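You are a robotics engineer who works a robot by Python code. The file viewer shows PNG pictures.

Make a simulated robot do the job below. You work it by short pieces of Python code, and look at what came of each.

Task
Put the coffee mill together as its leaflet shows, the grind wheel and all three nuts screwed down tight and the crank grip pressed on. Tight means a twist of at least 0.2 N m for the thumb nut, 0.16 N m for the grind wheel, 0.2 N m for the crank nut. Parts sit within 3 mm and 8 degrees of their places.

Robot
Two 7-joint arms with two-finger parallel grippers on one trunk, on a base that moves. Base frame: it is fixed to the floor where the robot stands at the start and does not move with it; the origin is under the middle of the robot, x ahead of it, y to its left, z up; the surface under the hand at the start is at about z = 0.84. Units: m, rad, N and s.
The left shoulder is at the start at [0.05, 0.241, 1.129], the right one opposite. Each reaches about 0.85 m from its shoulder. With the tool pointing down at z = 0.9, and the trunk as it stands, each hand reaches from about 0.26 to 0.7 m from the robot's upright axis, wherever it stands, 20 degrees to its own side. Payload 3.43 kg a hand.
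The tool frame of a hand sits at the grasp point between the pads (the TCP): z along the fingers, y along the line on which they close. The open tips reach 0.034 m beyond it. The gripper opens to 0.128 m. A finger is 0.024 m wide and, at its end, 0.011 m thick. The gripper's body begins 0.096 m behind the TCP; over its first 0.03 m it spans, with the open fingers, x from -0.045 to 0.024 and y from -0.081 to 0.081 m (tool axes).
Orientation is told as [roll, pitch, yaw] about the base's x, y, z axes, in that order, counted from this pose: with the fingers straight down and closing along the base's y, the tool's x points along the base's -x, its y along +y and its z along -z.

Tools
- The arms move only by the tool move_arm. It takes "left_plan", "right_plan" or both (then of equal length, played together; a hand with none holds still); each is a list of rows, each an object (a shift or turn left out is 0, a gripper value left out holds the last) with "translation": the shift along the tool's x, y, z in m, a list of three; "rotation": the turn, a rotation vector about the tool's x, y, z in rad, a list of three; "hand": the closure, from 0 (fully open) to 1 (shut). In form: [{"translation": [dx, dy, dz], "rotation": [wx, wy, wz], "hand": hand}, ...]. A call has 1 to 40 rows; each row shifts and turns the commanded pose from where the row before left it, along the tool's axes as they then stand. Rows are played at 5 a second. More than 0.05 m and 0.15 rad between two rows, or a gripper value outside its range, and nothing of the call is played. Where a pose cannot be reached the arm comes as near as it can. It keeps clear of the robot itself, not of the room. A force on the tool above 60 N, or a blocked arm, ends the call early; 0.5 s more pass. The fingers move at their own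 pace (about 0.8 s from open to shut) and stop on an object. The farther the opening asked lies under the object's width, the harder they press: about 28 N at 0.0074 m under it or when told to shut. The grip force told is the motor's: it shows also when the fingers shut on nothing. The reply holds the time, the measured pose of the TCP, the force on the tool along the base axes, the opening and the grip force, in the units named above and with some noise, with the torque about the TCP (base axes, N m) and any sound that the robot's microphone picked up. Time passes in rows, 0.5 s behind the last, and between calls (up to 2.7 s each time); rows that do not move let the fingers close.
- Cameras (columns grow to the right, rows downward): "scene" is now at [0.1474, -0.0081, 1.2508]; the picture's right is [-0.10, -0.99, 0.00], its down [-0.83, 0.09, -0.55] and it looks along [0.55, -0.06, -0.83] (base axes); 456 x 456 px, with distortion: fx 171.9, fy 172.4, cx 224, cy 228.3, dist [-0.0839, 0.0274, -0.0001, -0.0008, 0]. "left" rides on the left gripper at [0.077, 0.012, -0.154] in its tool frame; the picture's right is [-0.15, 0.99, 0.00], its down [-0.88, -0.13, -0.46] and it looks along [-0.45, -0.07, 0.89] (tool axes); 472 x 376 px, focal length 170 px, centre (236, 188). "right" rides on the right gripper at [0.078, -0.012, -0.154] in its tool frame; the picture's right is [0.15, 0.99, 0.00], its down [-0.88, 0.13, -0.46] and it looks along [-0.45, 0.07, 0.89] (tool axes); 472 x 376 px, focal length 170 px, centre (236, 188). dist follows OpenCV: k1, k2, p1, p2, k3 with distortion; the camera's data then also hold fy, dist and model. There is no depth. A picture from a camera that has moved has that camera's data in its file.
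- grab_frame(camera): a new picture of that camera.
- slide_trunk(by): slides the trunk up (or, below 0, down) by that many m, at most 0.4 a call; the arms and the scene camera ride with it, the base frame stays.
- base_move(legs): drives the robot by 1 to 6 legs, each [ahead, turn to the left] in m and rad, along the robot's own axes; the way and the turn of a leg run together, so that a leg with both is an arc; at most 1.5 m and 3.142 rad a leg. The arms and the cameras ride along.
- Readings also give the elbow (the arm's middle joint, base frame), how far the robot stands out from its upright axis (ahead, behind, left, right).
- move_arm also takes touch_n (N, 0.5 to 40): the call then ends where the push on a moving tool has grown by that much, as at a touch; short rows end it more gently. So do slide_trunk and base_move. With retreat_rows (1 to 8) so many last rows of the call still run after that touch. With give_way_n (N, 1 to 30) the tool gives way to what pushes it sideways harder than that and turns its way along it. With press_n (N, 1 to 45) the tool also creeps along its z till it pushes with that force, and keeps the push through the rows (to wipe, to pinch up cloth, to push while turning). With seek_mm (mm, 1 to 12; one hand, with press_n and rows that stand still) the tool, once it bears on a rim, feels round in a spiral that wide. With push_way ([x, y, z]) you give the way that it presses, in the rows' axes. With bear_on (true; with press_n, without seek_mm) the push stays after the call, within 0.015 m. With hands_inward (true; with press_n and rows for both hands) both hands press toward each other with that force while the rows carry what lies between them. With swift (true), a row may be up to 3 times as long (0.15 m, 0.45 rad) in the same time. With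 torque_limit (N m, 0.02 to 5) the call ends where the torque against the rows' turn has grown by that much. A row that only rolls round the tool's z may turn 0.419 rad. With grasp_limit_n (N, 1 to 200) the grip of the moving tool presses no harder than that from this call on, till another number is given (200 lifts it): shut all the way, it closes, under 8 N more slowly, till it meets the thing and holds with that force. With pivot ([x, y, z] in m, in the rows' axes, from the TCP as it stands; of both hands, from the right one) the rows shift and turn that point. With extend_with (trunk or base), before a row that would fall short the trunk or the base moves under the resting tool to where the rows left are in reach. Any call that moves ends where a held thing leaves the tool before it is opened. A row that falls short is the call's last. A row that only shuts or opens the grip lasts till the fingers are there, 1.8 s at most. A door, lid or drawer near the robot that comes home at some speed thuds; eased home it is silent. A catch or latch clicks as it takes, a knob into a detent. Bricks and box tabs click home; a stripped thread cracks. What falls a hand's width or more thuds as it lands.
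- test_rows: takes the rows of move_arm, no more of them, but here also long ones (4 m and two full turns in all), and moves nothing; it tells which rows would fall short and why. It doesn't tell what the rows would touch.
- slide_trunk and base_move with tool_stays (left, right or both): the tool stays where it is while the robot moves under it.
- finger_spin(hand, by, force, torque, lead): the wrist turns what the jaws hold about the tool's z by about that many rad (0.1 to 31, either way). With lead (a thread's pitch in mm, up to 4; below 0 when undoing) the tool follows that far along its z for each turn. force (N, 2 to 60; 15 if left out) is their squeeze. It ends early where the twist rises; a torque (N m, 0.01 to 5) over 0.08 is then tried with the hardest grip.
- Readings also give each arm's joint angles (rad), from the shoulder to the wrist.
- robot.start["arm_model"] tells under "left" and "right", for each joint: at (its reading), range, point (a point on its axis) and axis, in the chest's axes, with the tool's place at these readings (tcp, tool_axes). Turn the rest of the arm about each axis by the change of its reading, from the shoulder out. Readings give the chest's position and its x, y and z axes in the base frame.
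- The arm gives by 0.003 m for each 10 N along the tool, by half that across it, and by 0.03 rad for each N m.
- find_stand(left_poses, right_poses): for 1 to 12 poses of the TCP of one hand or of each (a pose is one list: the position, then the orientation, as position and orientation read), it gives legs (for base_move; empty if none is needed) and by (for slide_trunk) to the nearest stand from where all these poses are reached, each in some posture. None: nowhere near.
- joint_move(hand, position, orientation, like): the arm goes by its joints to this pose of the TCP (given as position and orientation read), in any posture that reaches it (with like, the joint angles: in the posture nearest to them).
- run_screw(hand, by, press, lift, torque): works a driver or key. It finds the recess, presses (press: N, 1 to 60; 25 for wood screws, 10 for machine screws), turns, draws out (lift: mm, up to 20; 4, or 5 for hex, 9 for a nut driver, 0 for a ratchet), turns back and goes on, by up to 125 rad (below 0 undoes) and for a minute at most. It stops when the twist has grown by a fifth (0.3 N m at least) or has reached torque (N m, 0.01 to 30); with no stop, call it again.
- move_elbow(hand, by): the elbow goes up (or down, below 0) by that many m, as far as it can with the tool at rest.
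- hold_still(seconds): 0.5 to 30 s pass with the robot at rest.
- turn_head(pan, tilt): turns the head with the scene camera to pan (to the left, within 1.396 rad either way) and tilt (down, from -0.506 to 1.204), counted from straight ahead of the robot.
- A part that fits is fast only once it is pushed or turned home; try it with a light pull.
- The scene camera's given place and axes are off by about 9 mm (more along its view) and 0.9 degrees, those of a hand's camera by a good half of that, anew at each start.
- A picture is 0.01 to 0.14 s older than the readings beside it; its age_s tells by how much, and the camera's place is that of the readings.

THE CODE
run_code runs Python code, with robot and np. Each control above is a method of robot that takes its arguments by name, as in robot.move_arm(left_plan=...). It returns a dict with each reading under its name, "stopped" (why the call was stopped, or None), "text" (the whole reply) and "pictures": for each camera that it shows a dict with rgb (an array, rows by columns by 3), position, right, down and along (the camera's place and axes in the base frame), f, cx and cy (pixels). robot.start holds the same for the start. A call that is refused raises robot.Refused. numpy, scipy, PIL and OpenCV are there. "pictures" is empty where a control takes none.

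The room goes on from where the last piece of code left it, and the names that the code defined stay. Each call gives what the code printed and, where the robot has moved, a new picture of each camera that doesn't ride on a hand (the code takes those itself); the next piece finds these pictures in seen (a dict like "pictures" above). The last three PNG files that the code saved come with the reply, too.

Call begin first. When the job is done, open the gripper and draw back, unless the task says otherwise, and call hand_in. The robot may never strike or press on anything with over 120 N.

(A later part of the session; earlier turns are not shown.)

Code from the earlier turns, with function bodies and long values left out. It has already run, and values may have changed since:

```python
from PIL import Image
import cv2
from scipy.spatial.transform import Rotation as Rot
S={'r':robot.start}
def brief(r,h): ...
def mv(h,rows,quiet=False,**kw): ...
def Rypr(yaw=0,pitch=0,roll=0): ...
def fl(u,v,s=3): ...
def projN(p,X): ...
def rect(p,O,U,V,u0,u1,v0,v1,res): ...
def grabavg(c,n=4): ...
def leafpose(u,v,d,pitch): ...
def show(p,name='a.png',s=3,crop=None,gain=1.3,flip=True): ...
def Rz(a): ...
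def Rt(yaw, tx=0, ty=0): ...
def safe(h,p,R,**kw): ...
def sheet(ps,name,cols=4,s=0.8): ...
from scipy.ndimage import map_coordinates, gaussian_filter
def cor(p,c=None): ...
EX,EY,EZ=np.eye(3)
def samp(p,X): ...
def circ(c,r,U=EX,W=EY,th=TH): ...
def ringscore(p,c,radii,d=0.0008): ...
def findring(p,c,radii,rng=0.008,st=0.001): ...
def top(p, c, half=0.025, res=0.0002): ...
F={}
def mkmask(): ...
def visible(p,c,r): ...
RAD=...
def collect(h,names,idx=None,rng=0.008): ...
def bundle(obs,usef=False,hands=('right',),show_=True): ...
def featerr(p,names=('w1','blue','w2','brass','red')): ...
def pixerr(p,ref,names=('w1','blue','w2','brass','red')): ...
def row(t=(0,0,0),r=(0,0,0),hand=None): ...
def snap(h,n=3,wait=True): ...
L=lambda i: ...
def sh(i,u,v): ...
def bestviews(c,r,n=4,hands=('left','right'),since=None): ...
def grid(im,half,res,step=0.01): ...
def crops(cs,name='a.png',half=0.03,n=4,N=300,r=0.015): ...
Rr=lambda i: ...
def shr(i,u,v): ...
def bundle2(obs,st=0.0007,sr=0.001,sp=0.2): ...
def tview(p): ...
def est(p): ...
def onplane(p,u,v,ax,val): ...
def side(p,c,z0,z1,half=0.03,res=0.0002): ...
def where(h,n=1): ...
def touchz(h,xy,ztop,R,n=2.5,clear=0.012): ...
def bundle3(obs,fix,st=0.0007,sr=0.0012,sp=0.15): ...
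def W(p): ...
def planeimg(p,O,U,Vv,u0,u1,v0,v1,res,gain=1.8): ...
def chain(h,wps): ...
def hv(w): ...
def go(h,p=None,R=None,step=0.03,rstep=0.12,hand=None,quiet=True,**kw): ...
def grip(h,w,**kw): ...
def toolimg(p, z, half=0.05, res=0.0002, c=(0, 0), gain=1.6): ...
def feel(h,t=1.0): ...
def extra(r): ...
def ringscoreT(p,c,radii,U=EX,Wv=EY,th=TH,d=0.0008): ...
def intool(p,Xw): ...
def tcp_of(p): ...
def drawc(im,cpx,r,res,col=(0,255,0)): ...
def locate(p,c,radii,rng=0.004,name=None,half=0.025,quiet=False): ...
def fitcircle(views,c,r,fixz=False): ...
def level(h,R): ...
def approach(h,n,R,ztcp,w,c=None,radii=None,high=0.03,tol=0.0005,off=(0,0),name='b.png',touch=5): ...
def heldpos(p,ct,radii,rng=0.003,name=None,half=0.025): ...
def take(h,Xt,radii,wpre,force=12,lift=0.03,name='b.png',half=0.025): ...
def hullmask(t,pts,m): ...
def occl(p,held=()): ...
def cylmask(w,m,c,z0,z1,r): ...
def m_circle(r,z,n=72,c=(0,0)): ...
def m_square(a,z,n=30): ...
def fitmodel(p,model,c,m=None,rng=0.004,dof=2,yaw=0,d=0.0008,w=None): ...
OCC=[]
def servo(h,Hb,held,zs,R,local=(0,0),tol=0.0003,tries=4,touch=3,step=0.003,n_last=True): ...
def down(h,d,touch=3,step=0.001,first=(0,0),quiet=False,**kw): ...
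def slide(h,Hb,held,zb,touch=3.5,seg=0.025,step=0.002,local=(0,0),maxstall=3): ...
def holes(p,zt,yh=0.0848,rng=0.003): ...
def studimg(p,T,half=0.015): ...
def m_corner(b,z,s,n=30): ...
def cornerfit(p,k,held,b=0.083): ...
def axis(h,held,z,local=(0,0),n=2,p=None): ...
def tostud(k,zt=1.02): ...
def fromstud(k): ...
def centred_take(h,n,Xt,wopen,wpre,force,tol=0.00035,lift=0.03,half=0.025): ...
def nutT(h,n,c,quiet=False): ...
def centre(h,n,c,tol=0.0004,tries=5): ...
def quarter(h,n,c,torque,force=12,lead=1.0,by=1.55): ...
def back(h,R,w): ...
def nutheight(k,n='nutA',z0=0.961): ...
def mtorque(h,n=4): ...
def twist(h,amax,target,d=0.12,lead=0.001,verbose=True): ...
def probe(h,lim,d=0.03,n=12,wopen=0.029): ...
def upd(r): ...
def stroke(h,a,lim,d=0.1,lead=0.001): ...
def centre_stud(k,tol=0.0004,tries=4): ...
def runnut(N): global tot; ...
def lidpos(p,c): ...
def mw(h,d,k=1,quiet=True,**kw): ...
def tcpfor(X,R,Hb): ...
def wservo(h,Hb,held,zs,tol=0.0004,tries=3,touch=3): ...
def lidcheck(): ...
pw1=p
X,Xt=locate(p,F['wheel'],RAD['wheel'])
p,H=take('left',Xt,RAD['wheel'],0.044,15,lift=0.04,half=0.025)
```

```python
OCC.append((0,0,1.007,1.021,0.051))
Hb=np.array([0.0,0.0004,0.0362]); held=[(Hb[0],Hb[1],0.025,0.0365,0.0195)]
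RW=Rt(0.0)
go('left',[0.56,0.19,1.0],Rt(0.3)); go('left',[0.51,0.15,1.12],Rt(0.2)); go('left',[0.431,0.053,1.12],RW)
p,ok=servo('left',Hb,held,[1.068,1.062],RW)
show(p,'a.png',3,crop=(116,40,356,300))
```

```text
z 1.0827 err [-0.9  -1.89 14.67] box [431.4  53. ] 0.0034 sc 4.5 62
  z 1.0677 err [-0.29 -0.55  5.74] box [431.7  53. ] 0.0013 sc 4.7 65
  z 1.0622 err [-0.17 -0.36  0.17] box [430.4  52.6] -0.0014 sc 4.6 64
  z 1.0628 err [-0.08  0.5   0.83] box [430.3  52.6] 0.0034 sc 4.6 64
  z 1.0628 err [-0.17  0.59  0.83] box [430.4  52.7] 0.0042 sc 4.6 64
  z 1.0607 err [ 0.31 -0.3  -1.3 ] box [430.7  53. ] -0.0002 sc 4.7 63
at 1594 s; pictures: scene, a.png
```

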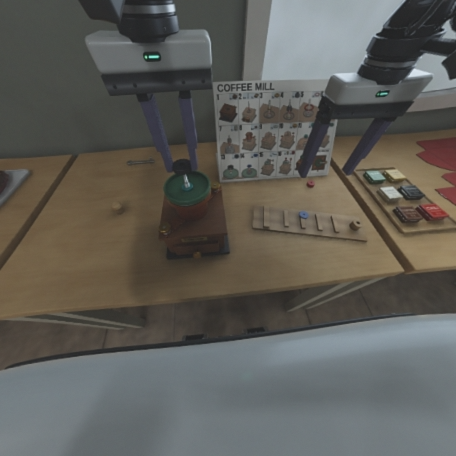

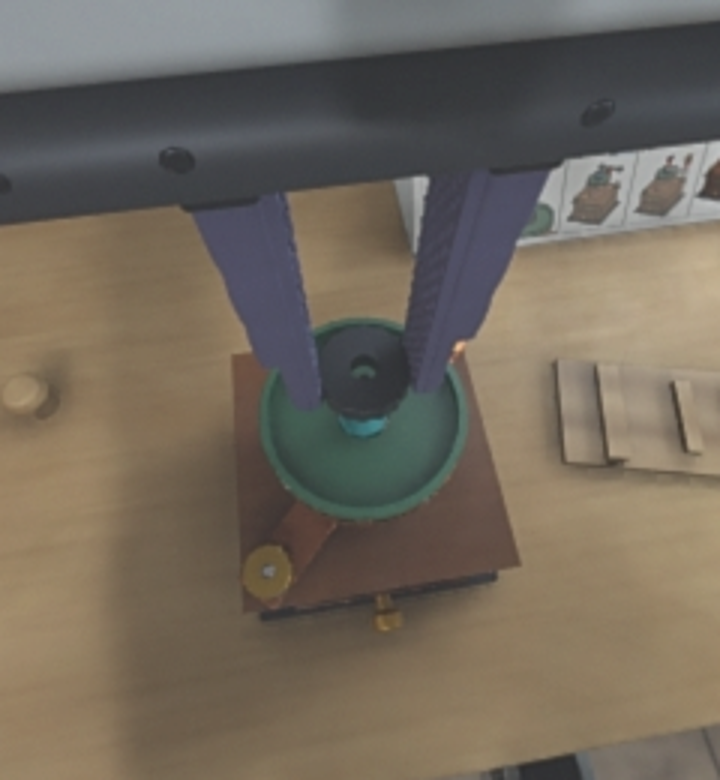

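```python
p,ok=slide('left',Hb,held,1.030,seg=0.016)
if ok:
    p,ok=servo('left',Hb,held,[1.0295],RW,tol=0.0004,tries=3)
show(p,'a.png',4,crop=(166,100,306,260))
im=toolimg(p,0.026,0.025,0.0001) if False else None
H=heldpos(p,H,[0.0185],name='b.png')
```

```text
z 1.0608 err [ 0.37 -0.32] box [430.6  52.9] F [-0.6, 0.1, 0.4]
  z 1.0452 err [ 0.49 -0.24] box [430.9  52.7] F [-0.1, -0.8, -0.9]
  z 1.0296 err [-0.11  0.26] box [431.4  52.7] F [-0.2, 0.4, 0.1]
  z 1.0297 err [-0.12  0.29  0.19] box [431.4  52.8] -0.0012 sc 4.8 63
  z 1.0296 err [-0.11  0.34  0.14] box [431.4  52.7] -0.0004 sc 4.9 64
held at (tool mm) [ 1.24  0.38 24.68] score 0.44
at 1601 s; pictures: scene, a.png, b.png
```

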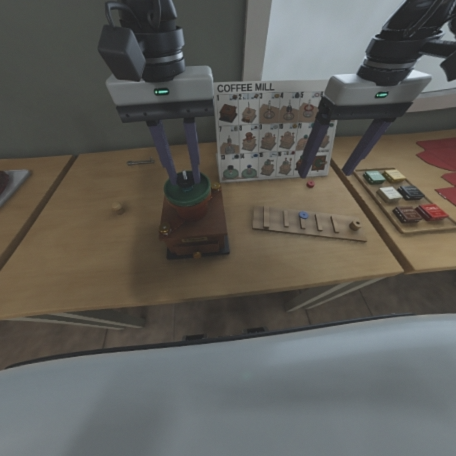

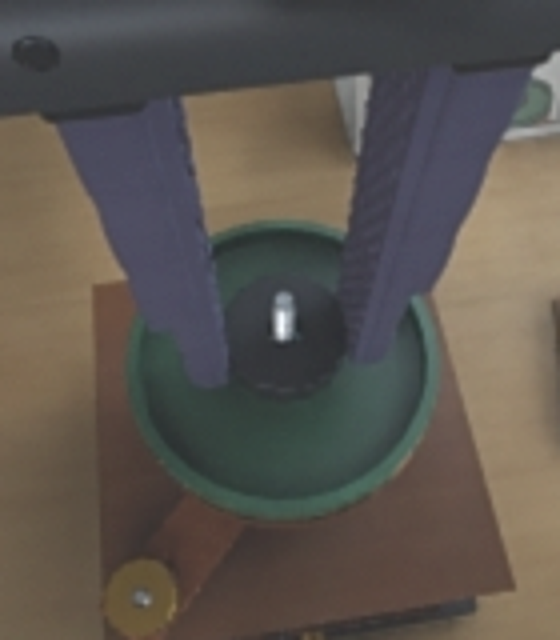

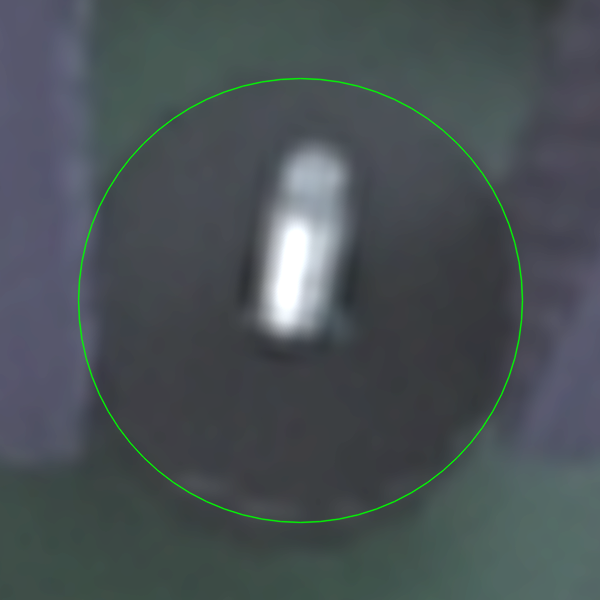

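```python
r,t=down('left',0.014,3.5,0.0008,first=(-0.0004,0.0002))
t,Ra=where('left'); print('bottom',t+Ra@Hb)
T,p,info=axis('left',held,(t+Ra@Hb)[2]); print('err',(T-Hb)*1000)
show(p,'a.png',4,crop=(166,100,306,260))
```

```text
down: tcp [0.4315 0.0521 1.0577] F [0.0, -0.2, 0.3] T [0.0, 0.0, 0.0] w 0.0348 STOP []
bottom [0.4315 0.0525 1.0215]
err [ 0.546  -0.0546 -0.0016]
at 1605 s; pictures: scene, a.png
```

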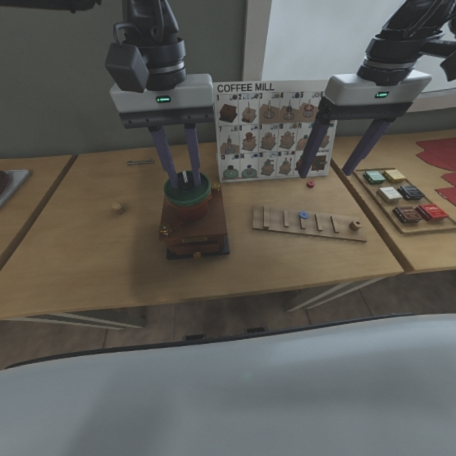

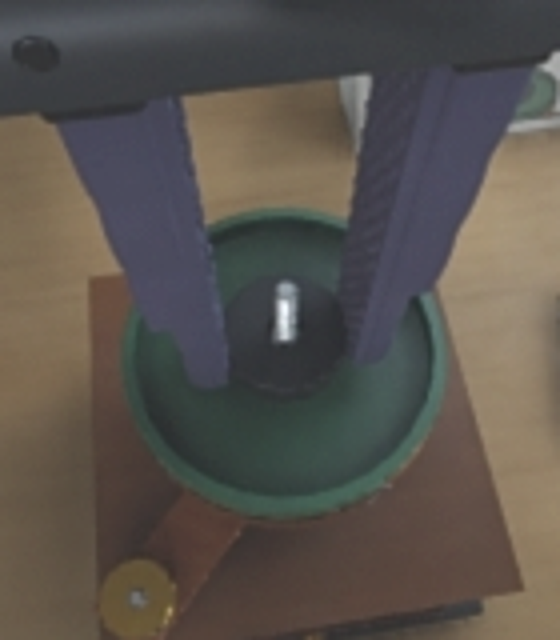

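```python
for i in range(2):
    r,t=down('left',0.005,4,0.0006,first=((T-Hb)[0]*0.5,(T-Hb)[1]*0.5))
    t,Ra=where('left'); print('bottom',t+Ra@Hb)
    T,p,info=axis('left',held,(t+Ra@Hb)[2]); print('err',(T-Hb)*1000, mtorque('left',2))
```

```text
down: tcp [0.4314 0.052  1.0577] F [0.8, 0.3, -0.2] T [0.02, -0.02, -0.01] w 0.0348 STOP []
bottom [0.4314 0.0524 1.0215]
err [ 0.5358 -0.0222 -0.0014] (array([0.055, 0.27 , 0.165]), array([-0.005,  0.   ,  0.   ]))
down: tcp [0.4312 0.052  1.0577] F [0.0, -0.3, 0.8] T [0.0, -0.05, 0.01] w 0.0348 STOP []
bottom [0.4312 0.0524 1.0215]
err [ 0.2882 -0.029  -0.0049] (array([ 0.235,  0.21 , -0.05 ]), array([ 0.015, -0.025,  0.005]))
at 1610 s; pictures: scene
```

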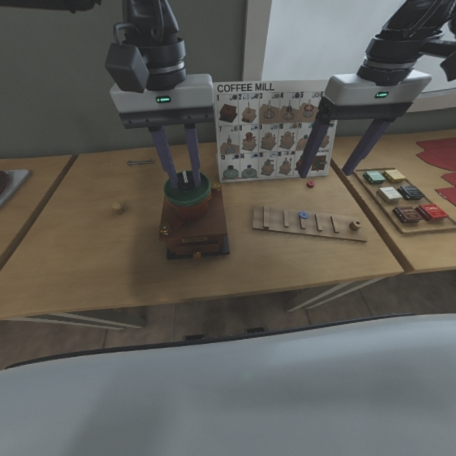

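```python
r=mv('left',[row([0,0,0.0008]),row()],quiet=True); print(mtorque('left',2))
r,a=stroke('left',0.785,0.2,d=0.1,lead=0.0015)
print(extra(r), r['text'].split('\n')[-3:])
t,Ra=where('left'); print('bottom',t+Ra@Hb, mtorque('left',2))
r=mv('left',[row([0,0,-0.0007])]*3+[row()]*2,touch_n=3); print(mtorque('left',2))
t,Ra=where('left'); print('bottom',t+Ra@Hb)
```

```text
(array([0.035, 0.25 , 0.255]), array([-0.01 , -0.035,  0.01 ]))
stroke: turned 0.78 twist before -0.01 after -0.01 F [ 0.1 -0.1  2.9] w 0.0348 -> 0.0348 z 1.0578 
[] ['chest position: [0.0006, -0.0013, 1.1294]', 'chest axes: [[1.0, 0.0, 0.0001], [0.0, 1.0, -0.0002], [-0.0001, 0.0002, 1.0]]', 'head pan, tilt: [-0.103, 0.983]']
bottom [0.4308 0.0533 1.0215] (array([0.265, 0.115, 2.565]), array([ 0.  , -0.03,  0.  ]))
left t 1618.0 p [0.43, 0.0527, 1.0578] o [0.002, 0.001, -0.784] F [0.0, -0.1, -1.9] T [0.0, 0.01, 0.0] w 0.0348 g 13.7 stop None
   > left joints allow a turn about the tool's z of: [0.349, -6.283]
(array([-0.43 ,  0.285, -2.3  ]), array([-0.03 ,  0.   ,  0.025]))
bottom [0.431  0.0533 1.0218]
at 1619 s; pictures: scene
```

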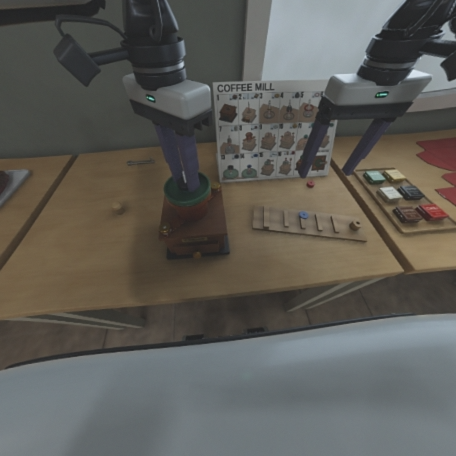

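```python
mv('left',[row([0,0,0.0008])],quiet=True)
def axcentre(h,z,ztcp,tol=0.0004,tries=3,off=(0,0.0004),held=()):
    for k in range(tries):
        T,p,info=axis(h,held,z); t,Ra=tcp_of(p); e=np.array([T[0]-off[0],T[1]-off[1],t[2]-ztcp])
        if (np.abs(e[:2]).max()<tol and abs(e[2])<0.001) or k==tries-1: break
        mv(h,[row([e[0]*0.8,e[1]*0.8,e[2]/2]),row([0,0,e[2]/2])],quiet=True,touch_n=5)
    print('  axis err',np.round(e*1000,2),'box',np.round(info[0][:2]*1000,1),'yaw %.4f'%info[1],'sc %.1f'%info[2],info[3]); return p,info
def backto(h,yaw,w):
    y0=S['r'][h+'_orientation'][2]; a=(yaw-y0)%(2*np.pi); k=max(1,int(np.ceil(a/0.35)))
    mv(h,[row(hand=hv(w))]+[row()]*3,quiet=True)
    mv(h,[row(r=[0,0,-a/k])]*k,quiet=True)
backto('left',2.356,0.048)
print(S['r']['left_orientation'],S['r']['left_position'])
p,info=axcentre('left',1.025,1.054)
show(p,'a.png',3,crop=(116,40,356,300))
```

```text
[0.004, -0.004, 2.358] [0.4308, 0.0534, 1.0587]
  axis err [ 0.83  1.21 -0.15] box [431.4  49.6] yaw -0.0005 sc 5.0 65
at 1626 s; pictures: scene, a.png
```

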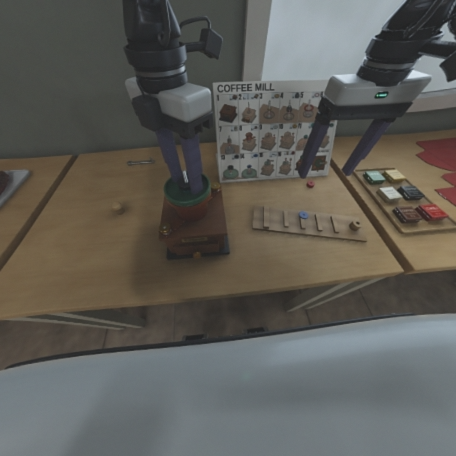

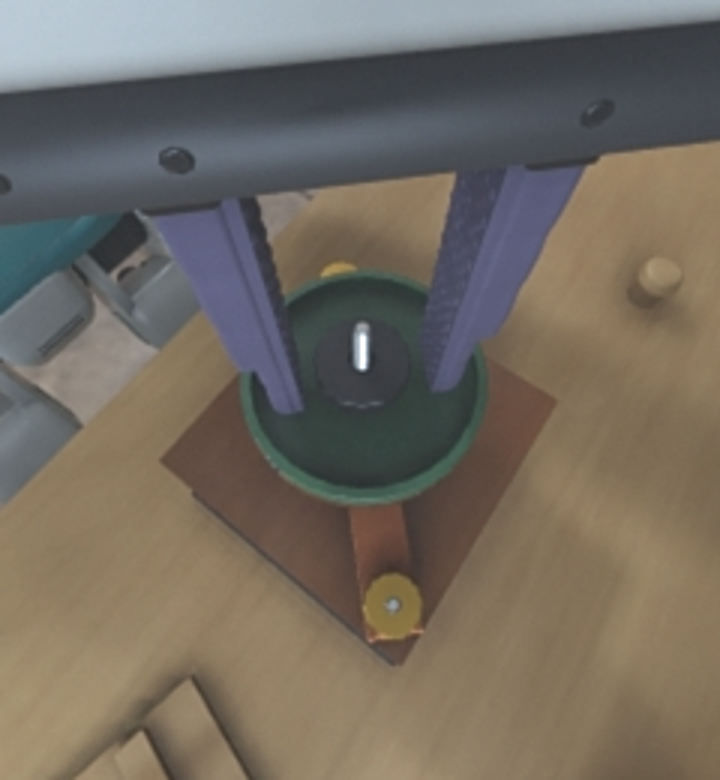

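```python
ZTIP=1.058
def shafttip(p,name=None,zt=None,c=(0.431,0.053)):
    """the shaft's tip in the tool frame, from its bright outline"""
    zt=ZTIP if zt is None else zt
    w=W(p); d=np.array([c[0],c[1],0])-w['position']; d[2]=0; d/=np.linalg.norm(d); U=np.cross(d,EZ); res=0.0001; half=0.012
    im=rect(w,np.array([c[0],c[1],zt]),U,d,-half,half,-half,half,res); g=im.min(2)
    n=g.shape[0]; col=g[n//2-5:n//2+25].mean(0); k=np.argmax(gaussian_filter(col,15)[n//2-40:n//2+40])+n//2-40
    cs=gaussian_filter(col,2); gr=np.gradient(cs)
    l=k-55+np.argmax(gr[k-55:k-12]); r_=k+12+np.argmin(gr[k+12:k+55]); u=(l+r_)/2
    rw=gaussian_filter(g[:,int(u)-8:int(u)+9].mean(1),2); g2=np.gradient(rw); v=n//2-70+np.argmax(g2[n//2-70:n//2+5])
    X=np.array([c[0],c[1],zt])+U*(u*res-half)+d*(half-v*res-(r_-l)*res/2)
    if name:
        o=np.clip(im*1.2,0,255).astype(np.uint8).copy(); o=cv2.resize(o,None,fx=2,fy=2); cv2.circle(o,(int(2*u),int(2*v+(r_-l))),int(r_-l),(0,255,0),1); Image.fromarray(o).save(name)
    return X,intool(p,X),(r_-l)*res
p=snap('left',3); print(shafttip(p,'a.png'),tcp_of(p)[0])
```

```text
(array([0.4305, 0.0515, 1.058 ]), array([-0.0013,  0.0009, -0.0042]), np.float64(0.004200000000000001)) [0.432  0.0512 1.0538]
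at 1627 s; pictures: scene, a.png
```

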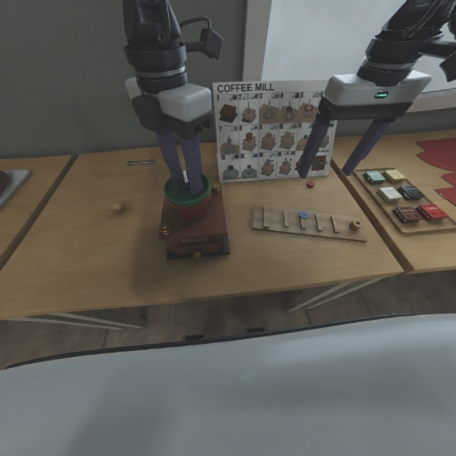

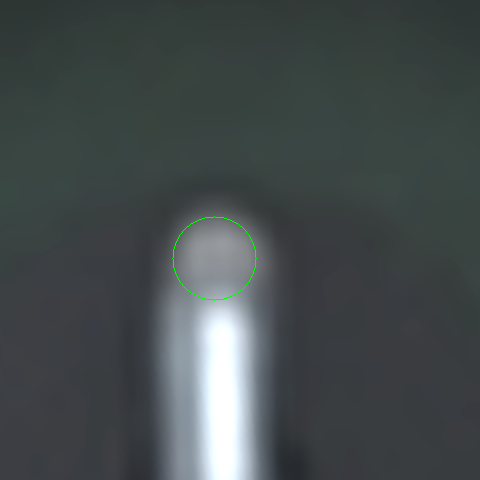

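```python
def tipcentre(h,ztcp,tol=0.0004,tries=4,off=(0,0.0004)):
    for k in range(tries):
        p=snap(h,2); X,T,dia=shafttip(p); t,Ra=tcp_of(p); e=np.array([T[0]-off[0],T[1]-off[1],t[2]-ztcp])
        if abs(dia-0.0048)>0.0018 or np.abs(e[:2]).max()>0.004: print('  odd tip',X,dia); break
        if (np.abs(e[:2]).max()<tol and abs(e[2])<0.001) or k==tries-1: break
        mv(h,[row([e[0]*0.8,e[1]*0.8,e[2]/2]),row([0,0,e[2]/2])],quiet=True,touch_n=5)
    print('  tip err',np.round(e*1000,2),'tip world',np.round(X*1000,1),'dia %.1f'%(dia*1000),'tcp',np.round(t*1000,1)); return p,X
p,X=tipcentre('left',1.054)
grip('left',0.041,quiet=True); r=grip('left',0.0,grasp_limit_n=200); print(mtorque('left',2))
r,a=stroke('left',3.14,0.2,d=0.13,lead=0.0015); wtot=0.785+a
print(where('left')[0])
```

```text
tip err [0.96 0.08 0.65] tip world [ 430.5   52.4 1058. ] dia 4.3 tcp [ 430.1   53.5 1054.6]
left t 1632.1 p [0.4309, 0.0531, 1.0544] o [0.001, -0.003, 2.357] F [-0.1, 0.0, 0.7] T [0.01, -0.01, 0.03] w 0.0346 g 28.6 stop None
   > left joints allow a turn about the tool's z of: [3.491, -3.142]
(array([-0.205,  0.095, -0.355]), array([-0.005,  0.   ,  0.   ]))
stroke: turned 3.15 twist before 0.01 after -0.01 F [ 2.4 -0.3 -0.3] w 0.0346 -> 0.0346 z 1.0541 
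[0.4306 0.0523 1.0536]
at 1640 s; pictures: scene
```

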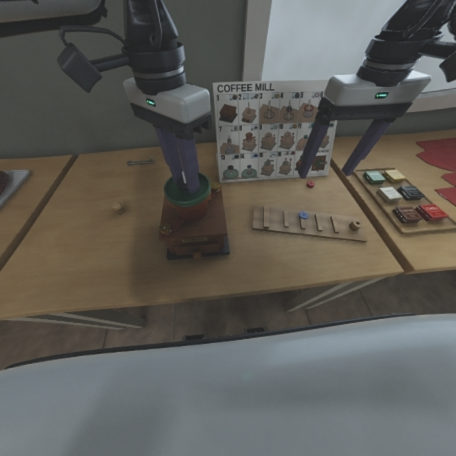

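```python
def runwheel(N,ztcp=1.054,lim=0.2):
    global wtot
    ims=[]
    for i in range(N):
        backto('left',2.356,0.046); p,X=tipcentre('left',ztcp,tol=0.0005)
        ims.append(side(W(p),X,0.96,1.08,0.025,0.0002))
        grip('left',0.040,quiet=True); grip('left',0.0,quiet=True)
        r,a=stroke('left',3.14,lim,d=0.13,lead=0.0015); wtot+=a
        if r['stopped']: break
    Image.fromarray(np.hstack(ims)).save('a.png'); print('turns',wtot/2/np.pi)
runwheel(4)
```

```text
tip err [-0.09 -0.13  0.6 ] tip world [ 430.5   52.1 1058. ] dia 4.4 tcp [ 430.8   52.2 1054.6]
stroke: turned 3.14 twist before 0.00 after -0.01 F [0.3 0.1 0.4] w 0.0345 -> 0.0345 z 1.0543 
  tip err [ 0.31  0.   -1.11] tip world [ 430.6   51.9 1058. ] dia 4.2 tcp [ 430.6   52.4 1052.9]
stroke: turned 3.15 twist before 0.03 after -0.02 F [ 1.1 -0.   0.2] w 0.0343 -> 0.0343 z 1.0529 
  tip err [-0.19  0.3  -0.43] tip world [ 430.6   51.8 1058. ] dia 4.7 tcp [ 431.3   52.2 1053.6]
stroke: turned 3.14 twist before 0.01 after 0.01 F [0.6 0.  2.9] w 0.0342 -> 0.0342 z 1.0534 
  tip err [-0.15 -0.04 -0.48] tip world [ 430.3   52.4 1058. ] dia 4.2 tcp [ 430.7   52.6 1053.5]
stroke: turned 3.14 twist before 0.01 after -0.03 F [ 0.2 -0.  -0.2] w 0.0342 -> 0.0342 z 1.0538 
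turns 2.625897406073181
at 1695 s; pictures: scene, a.png
```

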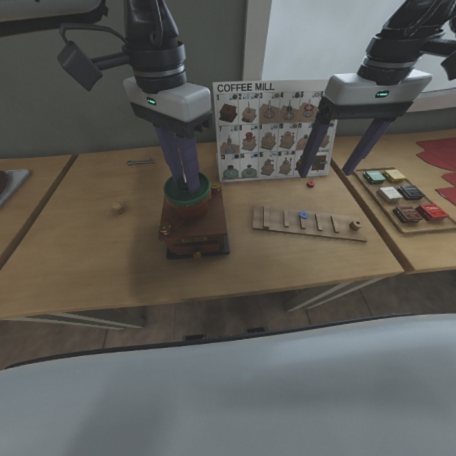

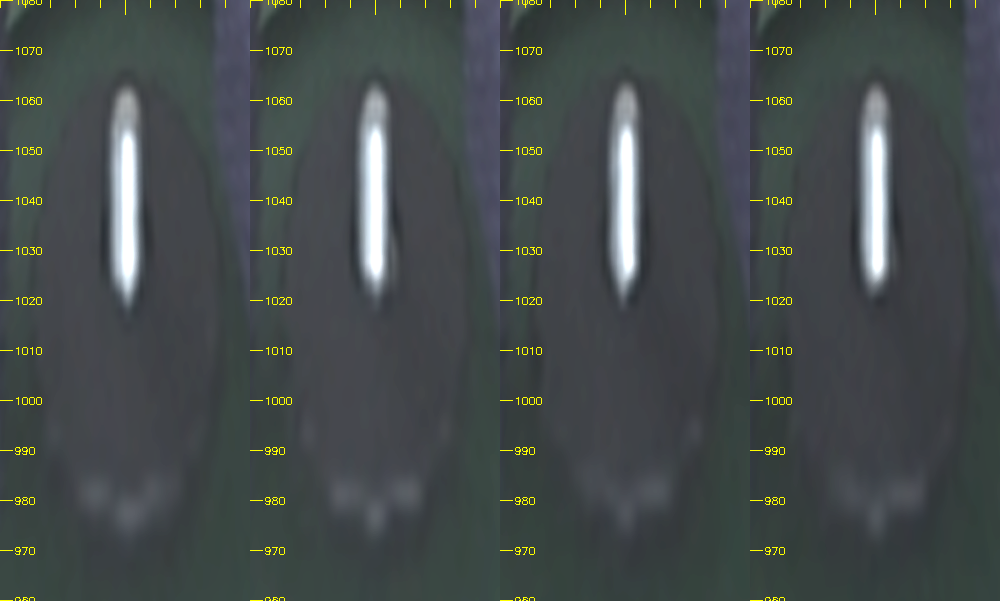

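```python
def touchtop(h,w=0.022,z0=1.072,d=0.018):
    t,Ra=where(h)
    mw(h,[0,0,z0-t[2]],3); grip(h,w,quiet=True)
    r,t=down(h,d,3,0.0008,quiet=True)
    f,_=mtorque(h,2); t,_=where(h); z=t[2]-0.034; print('  touch: tips at %.4f'%z,'F',np.round(f,1),'STOP' if r['stopped'] else 'free')
    mw(h,[0,0,0.005],2); return z
backto('left',0.0,0.046)
z1=touchtop('left')
mw('left',[0,0,0.05],3)
go('right',[0.41,-0.16,1.08],Rt(0.6,0,-0.3),hand=0.0)
go('right',[0.43,-0.08,1.05],Rt(0.9,0,-0.75))
p=snap('right',4); show(p,'a.png',2)
Image.fromarray(side(W(p),[0.431,0.053,1.0],0.99,1.07,0.04,0.00012)).save('b.png'); print(W(p)['position'])
```

```text
touch: tips at 1.0324 F [0.  0.  0.4] STOP
[ 0.3328 -0.2157  1.1102]
at 1707 s; pictures: scene, a.png, b.png
```

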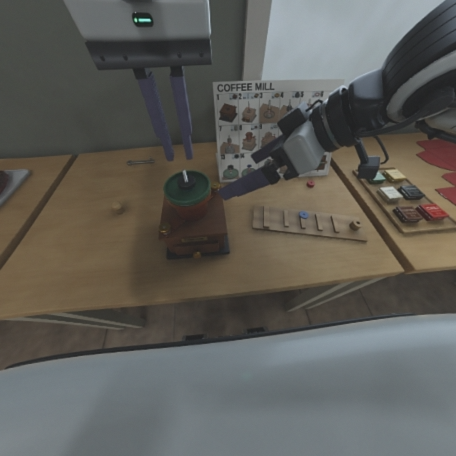

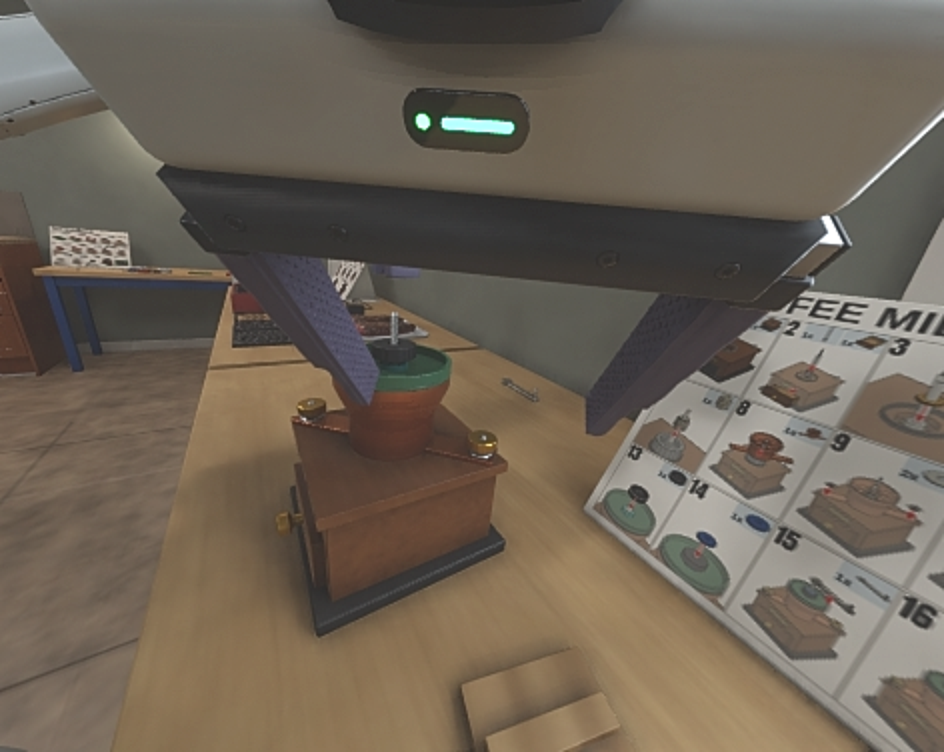

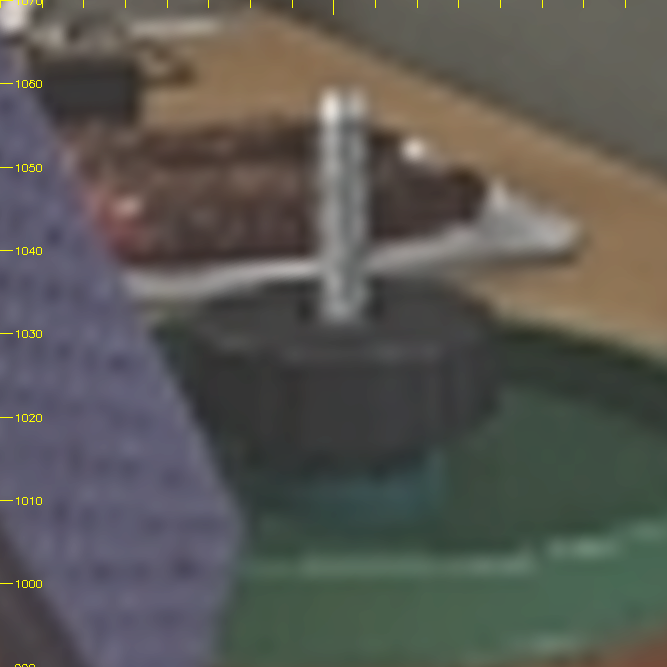

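```python
pside0=p
go('right',[0.42,-0.15,1.05],Rt(0.9,0,-0.6))
grip('left',0.046,quiet=True)
go('left',[0.431,0.0525,1.056],Rt(0),step=0.01,touch_n=5)
runwheel(4)
backto('left',0.0,0.046)
z2=touchtop('left')
```

```text
tip err [-0.23 -0.18  0.23] tip world [ 431.    52.6 1058. ] dia 4.2 tcp [ 431.3   52.7 1054.2]
stroke: turned 3.14 twist before 0.02 after 0.01 F [0.  0.3 4.7] w 0.0341 -> 0.0341 z 1.0537 
  tip err [ 0.22  0.96 -0.06] tip world [ 430.    52.5 1058. ] dia 4.4 tcp [ 430.8   53.6 1053.9]
stroke: turned 3.14 twist before 0.01 after -0.02 F [0.2 1.3 0.2] w 0.0343 -> 0.0343 z 1.0536 
  tip err [-0.16 -0.11  0.43] tip world [ 431.1   52.3 1058. ] dia 4.1 tcp [ 431.4   52.4 1054.4]
stroke: turned 3.14 twist before -0.01 after -0.03 F [ 0.2 -0.5 -0. ] w 0.0342 -> 0.0342 z 1.0541 
  tip err [-0.09 -0.08 -0.24] tip world [ 430.2   52.4 1058. ] dia 4.3 tcp [ 430.5   52.6 1053.8]
stroke: turned 3.14 twist before -0.01 after -0.01 F [ 0.2 -0.2  0.2] w 0.0344 -> 0.0344 z 1.0541 
turns 4.62679335062449
  touch: tips at 1.0323 F [ 0.1 -0.1 -0. ] STOP
at 1775 s; pictures: scene, a.png
```

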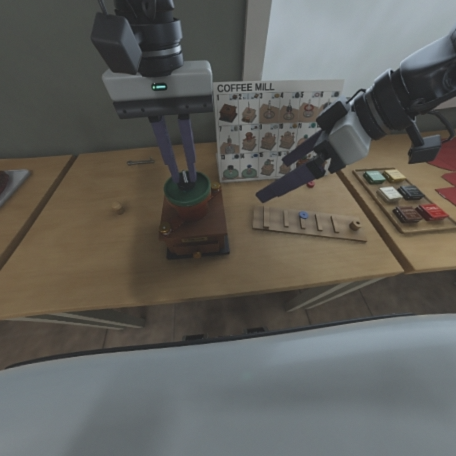

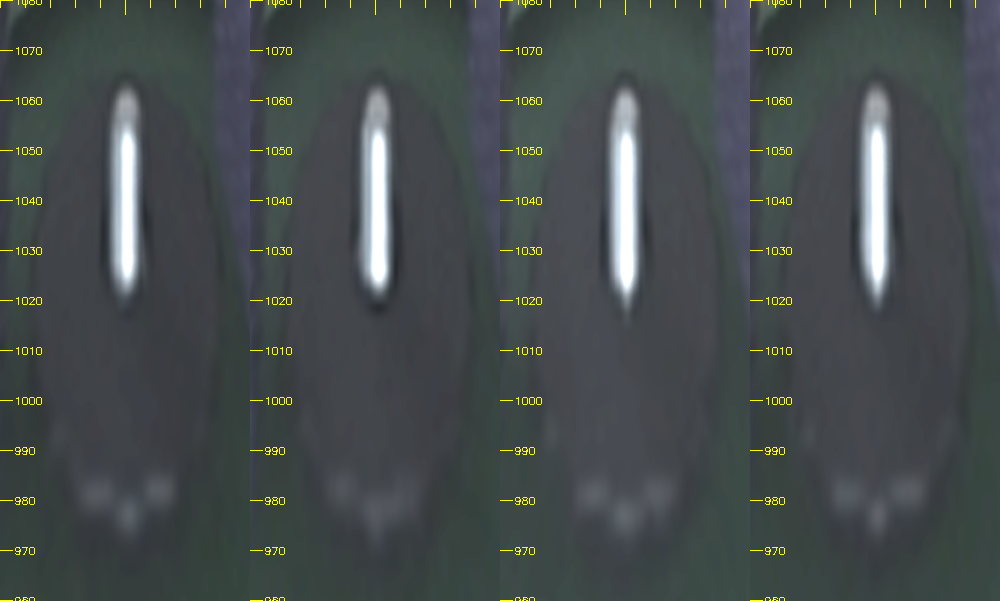

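```python
p,X=tipcentre('left',1.075,tol=0.0004)
grip('left',0.012,quiet=True); r=grip('left',0.0,grasp_limit_n=200); print(mtorque('left',3))
pa=snap('left',4); ra=snap('right',4)
for i in range(4):
    r=mv('left',[row(r=[0,0,0.05])],quiet=True); print(r['left_orientation'][2],r['left_torque'],mtorque('left',3))
pb=snap('left',4); rb=snap('right',4)
ims=[np.clip(top(W(q),[0.431,0.0525,1.032],0.025,0.0001)*2.5,0,255).astype(np.uint8) for q in (pa,pb)]
Image.fromarray(np.hstack(ims)).save('a.png')
ims=[np.clip(side(W(q),[0.431,0.053,1.0],1.0,1.06,0.03,0.00012).astype(float)*1.6,0,255).astype(np.uint8) for q in (ra,rb)]
Image.fromarray(np.hstack(ims)).save('b.png')
```

```text
tip err [-1.2  -0.68 -0.58] tip world [ 430.6   53.2 1058. ] dia 5.0 tcp [ 429.4   53.4 1074.4]
left t 1781.3 p [0.4296, 0.0531, 1.0739] o [0.0, -0.003, 0.0] F [0.0, -0.3, -0.5] T [-0.04, 0.0, 0.0] w 0.0044 g 28.4 stop None
   > left joints allow a turn about the tool's z of: [1.047, -5.411]
(array([ 0.06  , -0.0333,  0.2667]), array([-0.0367, -0.02  , -0.01  ]))
-0.047 [-0.02, 0.04, 0.0] (array([0.0667, 0.06  , 0.1733]), array([-0.0033, -0.0033, -0.0033]))
-0.101 [0.0, 0.12, 0.02] (array([-0.5967,  0.1667,  0.0733]), array([ 0.0233,  0.1167, -0.0033]))
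-0.147 [-0.02, -0.02, 0.0] (array([ 0.    , -0.0367, -0.1033]), array([-0.0067,  0.0167, -0.0133]))
-0.202 [0.05, 0.01, -0.01] (array([0.0167, 0.3833, 0.33  ]), array([ 0.0667,  0.    , -0.0133]))
at 1793 s; pictures: scene, a.png, b.png
```

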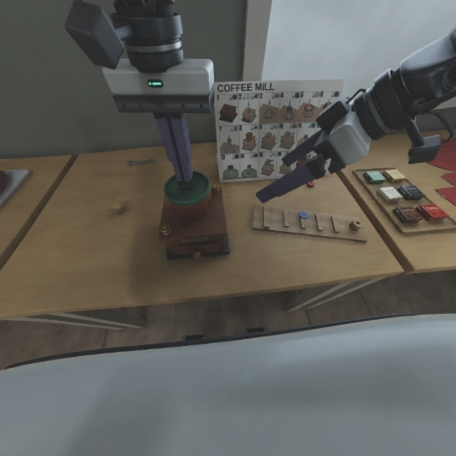

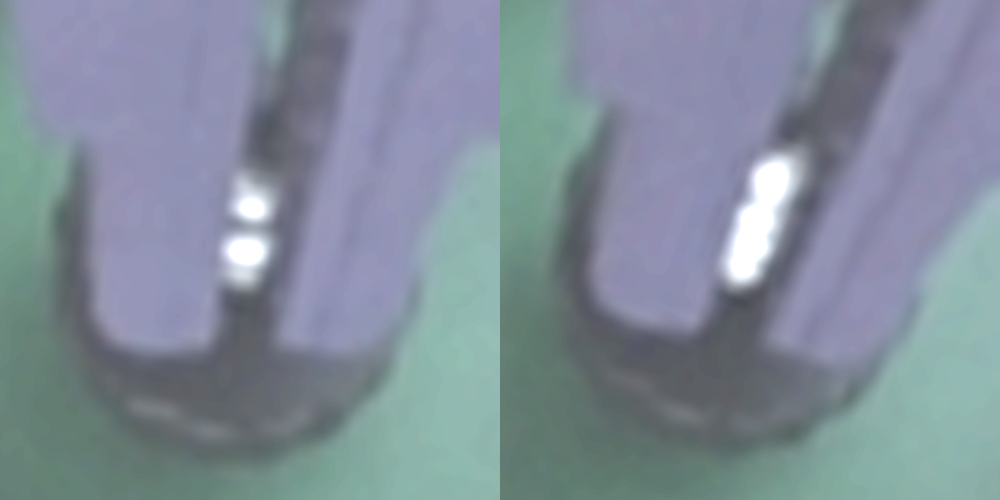

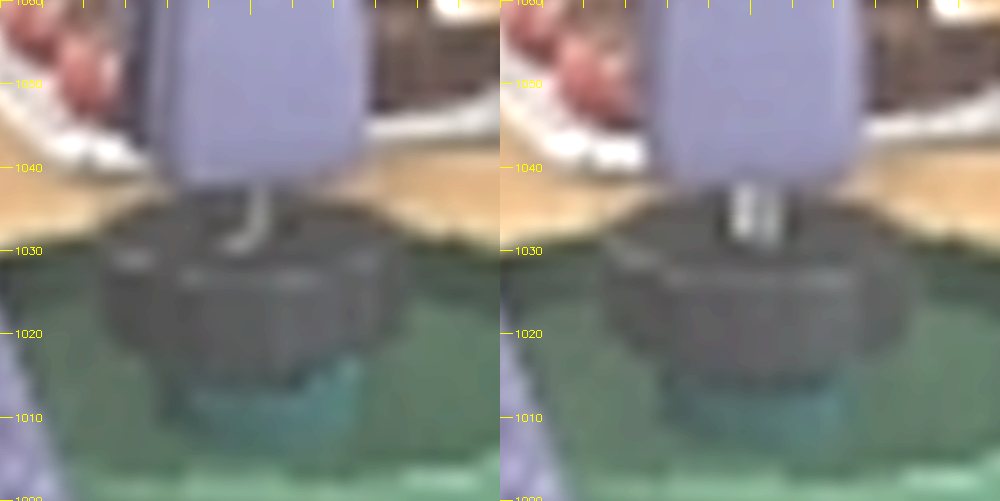

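```python
grip('left',0.03,quiet=True); mw('left',[0,0,0.04],3)
AX=np.array([0.4308,0.0527])
def sidepose(psi,phi,zc=1.031,back=0.027):
    R=Rt(psi,0,-(np.pi/2-phi)); return np.array([AX[0],AX[1],zc])-back*R[:,2],R
for psi in (0.7,0.9,1.1,1.3,1.57):
    a,R=sidepose(psi,0.3); a0,_=sidepose(psi,0.3,1.04,0.12)
    print(psi,np.round(a,3),robot.test_rows(right_plan=chain('right',[(a0,R),(a,R)]))['text'][:220])
print(S['r']['right_joint angles'],[j['range'] for j in robot.start['arm_model']['right']['joints']] if 'joints' in robot.start['arm_model']['right'] else robot.start['arm_model']['right'].keys())
```

```text
0.7 [0.411 0.036 1.039] right hand would fall short: row 3, 4, 5 (row 3: joint 4 at its end (1 is at the shoulder); short by 0.028 m and 0.122 rad; another posture of the arm reaches the last pose; with extend_with the robot looks for a place f
0.9 [0.415 0.032 1.039] right hand would fall short: row 3, 4, 5 (row 3: joint 4 at its end (1 is at the shoulder); short by 0.007 m and 0.035 rad; another posture of the arm reaches the last pose; with extend_with the robot looks for a place f
1.1 [0.419 0.03  1.039] every row is in reach
1.3 [0.424 0.028 1.039] right hand would fall short: row 3, 4, 5, 6 (row 3: joint 7 at its end (1 is at the shoulder); short by 0.015 m and 0.122 rad; another posture of the arm reaches the last pose; with extend_with the robot looks for a plac
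1.57 [0.431 0.027 1.039] right hand would fall short: row 2, 3, 4, 5, 6, 7 (row 2: joint 7 at its end (1 is at the shoulder); short by 0.012 m and 0.122 rad; another posture of the arm reaches the last pose; with extend_with the robot looks for 
[1.621, 1.094, -1.196, 2.213, -1.443, 1.307, -2.876] dict_keys(['at', 'range', 'point', 'axis', 'slides', 'tcp', 'tool_axes'])
at 1795 s; pictures: scene
```

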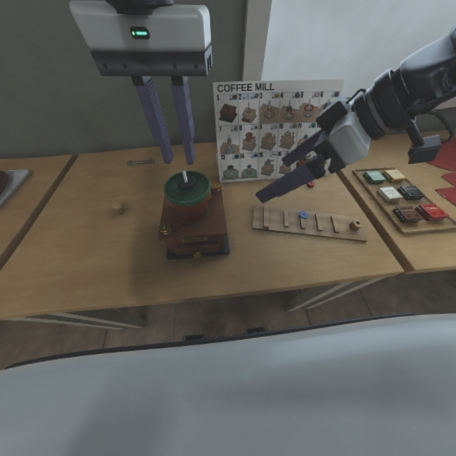

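```python
print(np.array(robot.start['arm_model']['right']['range']))
for psi in (1.0,1.1,1.2):
  for phi in (0.3,0.38):
    a,R=sidepose(psi,phi); a0,_=sidepose(psi,phi,1.04,0.12)
    print(psi,phi,robot.test_rows(right_plan=chain('right',[(a0,R),(a,R),(a-[0,0,0.008],R)]))['text'][:120])
a0,RSD=sidepose(1.1,0.3,1.04,0.12)
go('right',a0,RSD,hand=hv(0.055),step=0.02)
print(S['r']['right_joint angles'],S['r']['right_elbow'])
p=snap('right',3); show(p,'a.png',2)
q=snap('left',2); show(q,'b.png',2)
```

```text
[[-1.1519  2.9671]
 [-0.4014  2.5656]
 [-2.5656  2.5656]
 [ 0.0349  2.5133]
 [-2.8623  2.8623]
 [-2.0071  2.0071]
 [-3.002   3.002 ]]
1.0 0.3 right hand would fall short: row 4, 5 (row 4: joint 4 at its end (1 is at the shoulder); short by 0.015 m and 0.087 rad;
1.0 0.38 right hand would fall short: row 4, 5 (row 4: joint 4 at its end (1 is at the shoulder); short by 0.003 m and 0.017 rad;
1.1 0.3 every row is in reach
1.1 0.38 every row is in reach
1.2 0.3 right hand would fall short: row 4, 6 (row 4: joint 7 at its end (1 is at the shoulder); short by 0.006 m and 0.052 rad;
1.2 0.38 right hand would fall short: row 4 (row 4: joint 7 at its end (1 is at the shoulder); short by 0.011 m and 0.07 rad; ano
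[1.258, 1.229, -1.161, 2.51, -1.883, 0.476, -2.789] [0.1682, -0.5279, 1.1005]
at 1799 s; pictures: scene, a.png, b.png
```

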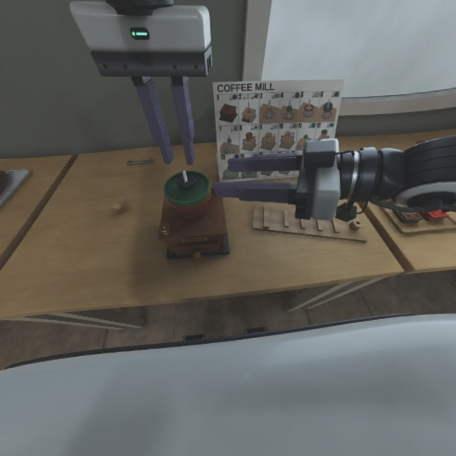

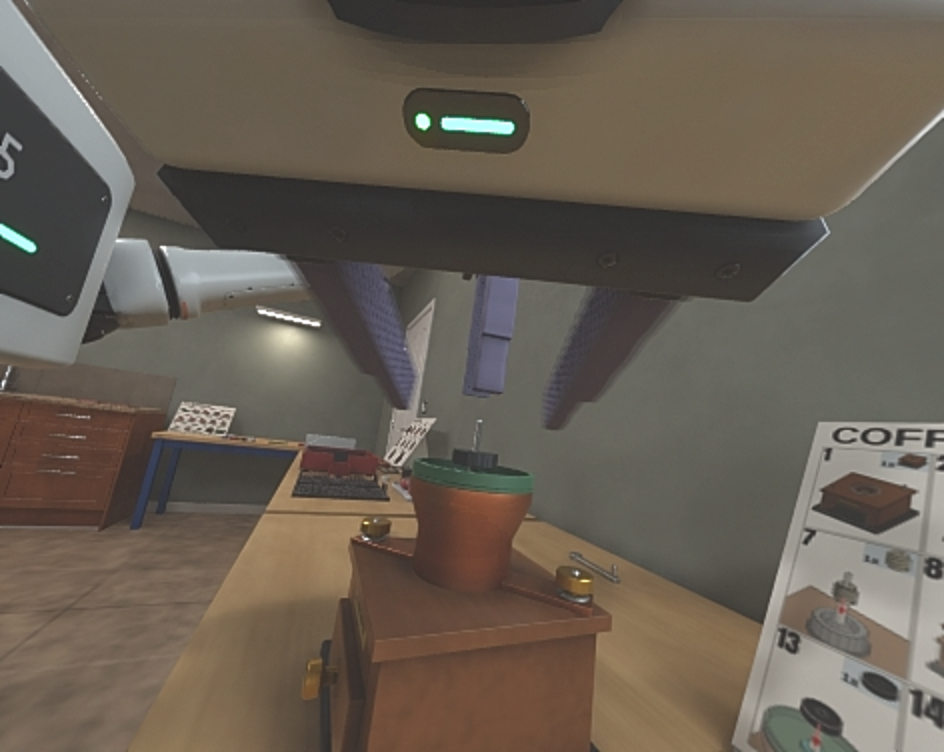

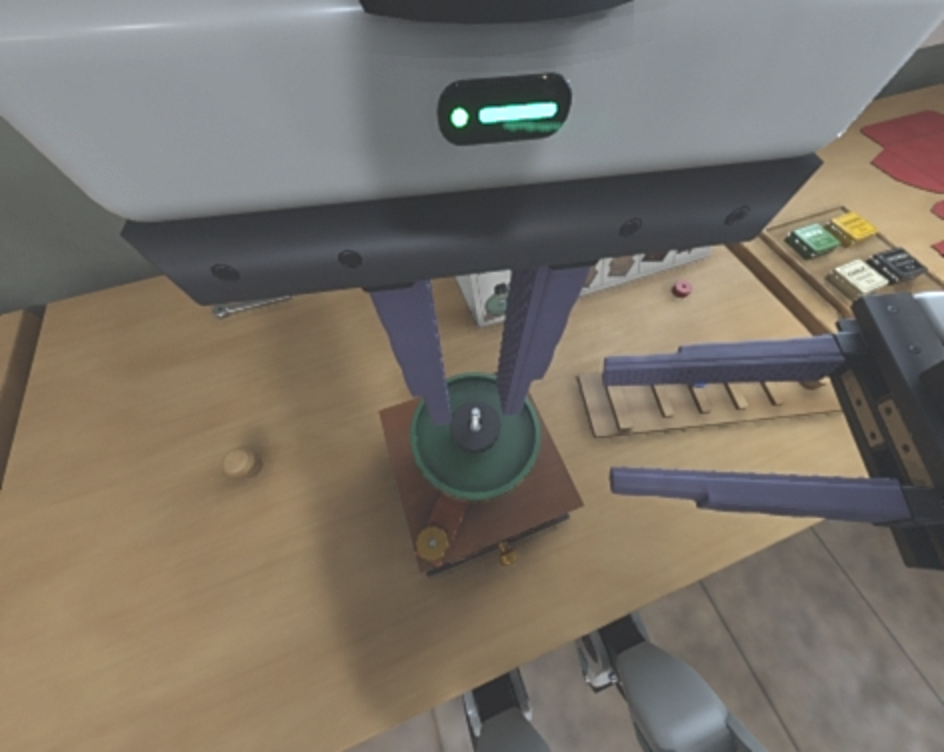

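```python
t,Ra=where('right'); print(t,a0,Rot.from_matrix(Ra.T@RSD).as_rotvec())
a,_=sidepose(1.1,0.3,1.042,0.07); r=go('right',a,RSD,step=0.01,touch_n=4)
t,Ra=where('right'); print(t,a,Rot.from_matrix(Ra.T@RSD).as_rotvec(),S['r']['right_joint angles'])
a,_=sidepose(1.1,0.3,1.038,0.027); r=go('right',a,RSD,step=0.006,touch_n=4)
t,Ra=where('right'); print(t,a,Rot.from_matrix(Ra.T@RSD).as_rotvec(),S['r']['right_joint angles'])
p=snap('right',3); show(p,'a.png',5,crop=(156,90,316,250))
q=snap('left',2); show(q,'b.png',4,crop=(116,80,316,260))
```

```text
[ 0.38   -0.0501  1.0747] [ 0.3788 -0.0495  1.0755] [ 0.0029 -0.0003 -0.0034]
[ 0.3995 -0.0059  1.0645] [ 0.4005 -0.0069  1.0627] [-0.0005  0.0037  0.0035] [1.236, 1.009, -1.192, 2.435, -2.147, 0.567, -2.599]
[0.419  0.0298 1.0453] [0.4191 0.0297 1.046 ] [ 0.0005 -0.0084  0.0002] [1.196, 0.841, -1.218, 2.334, -2.271, 0.62, -2.56]
at 1805 s; pictures: scene, a.png, b.png
```

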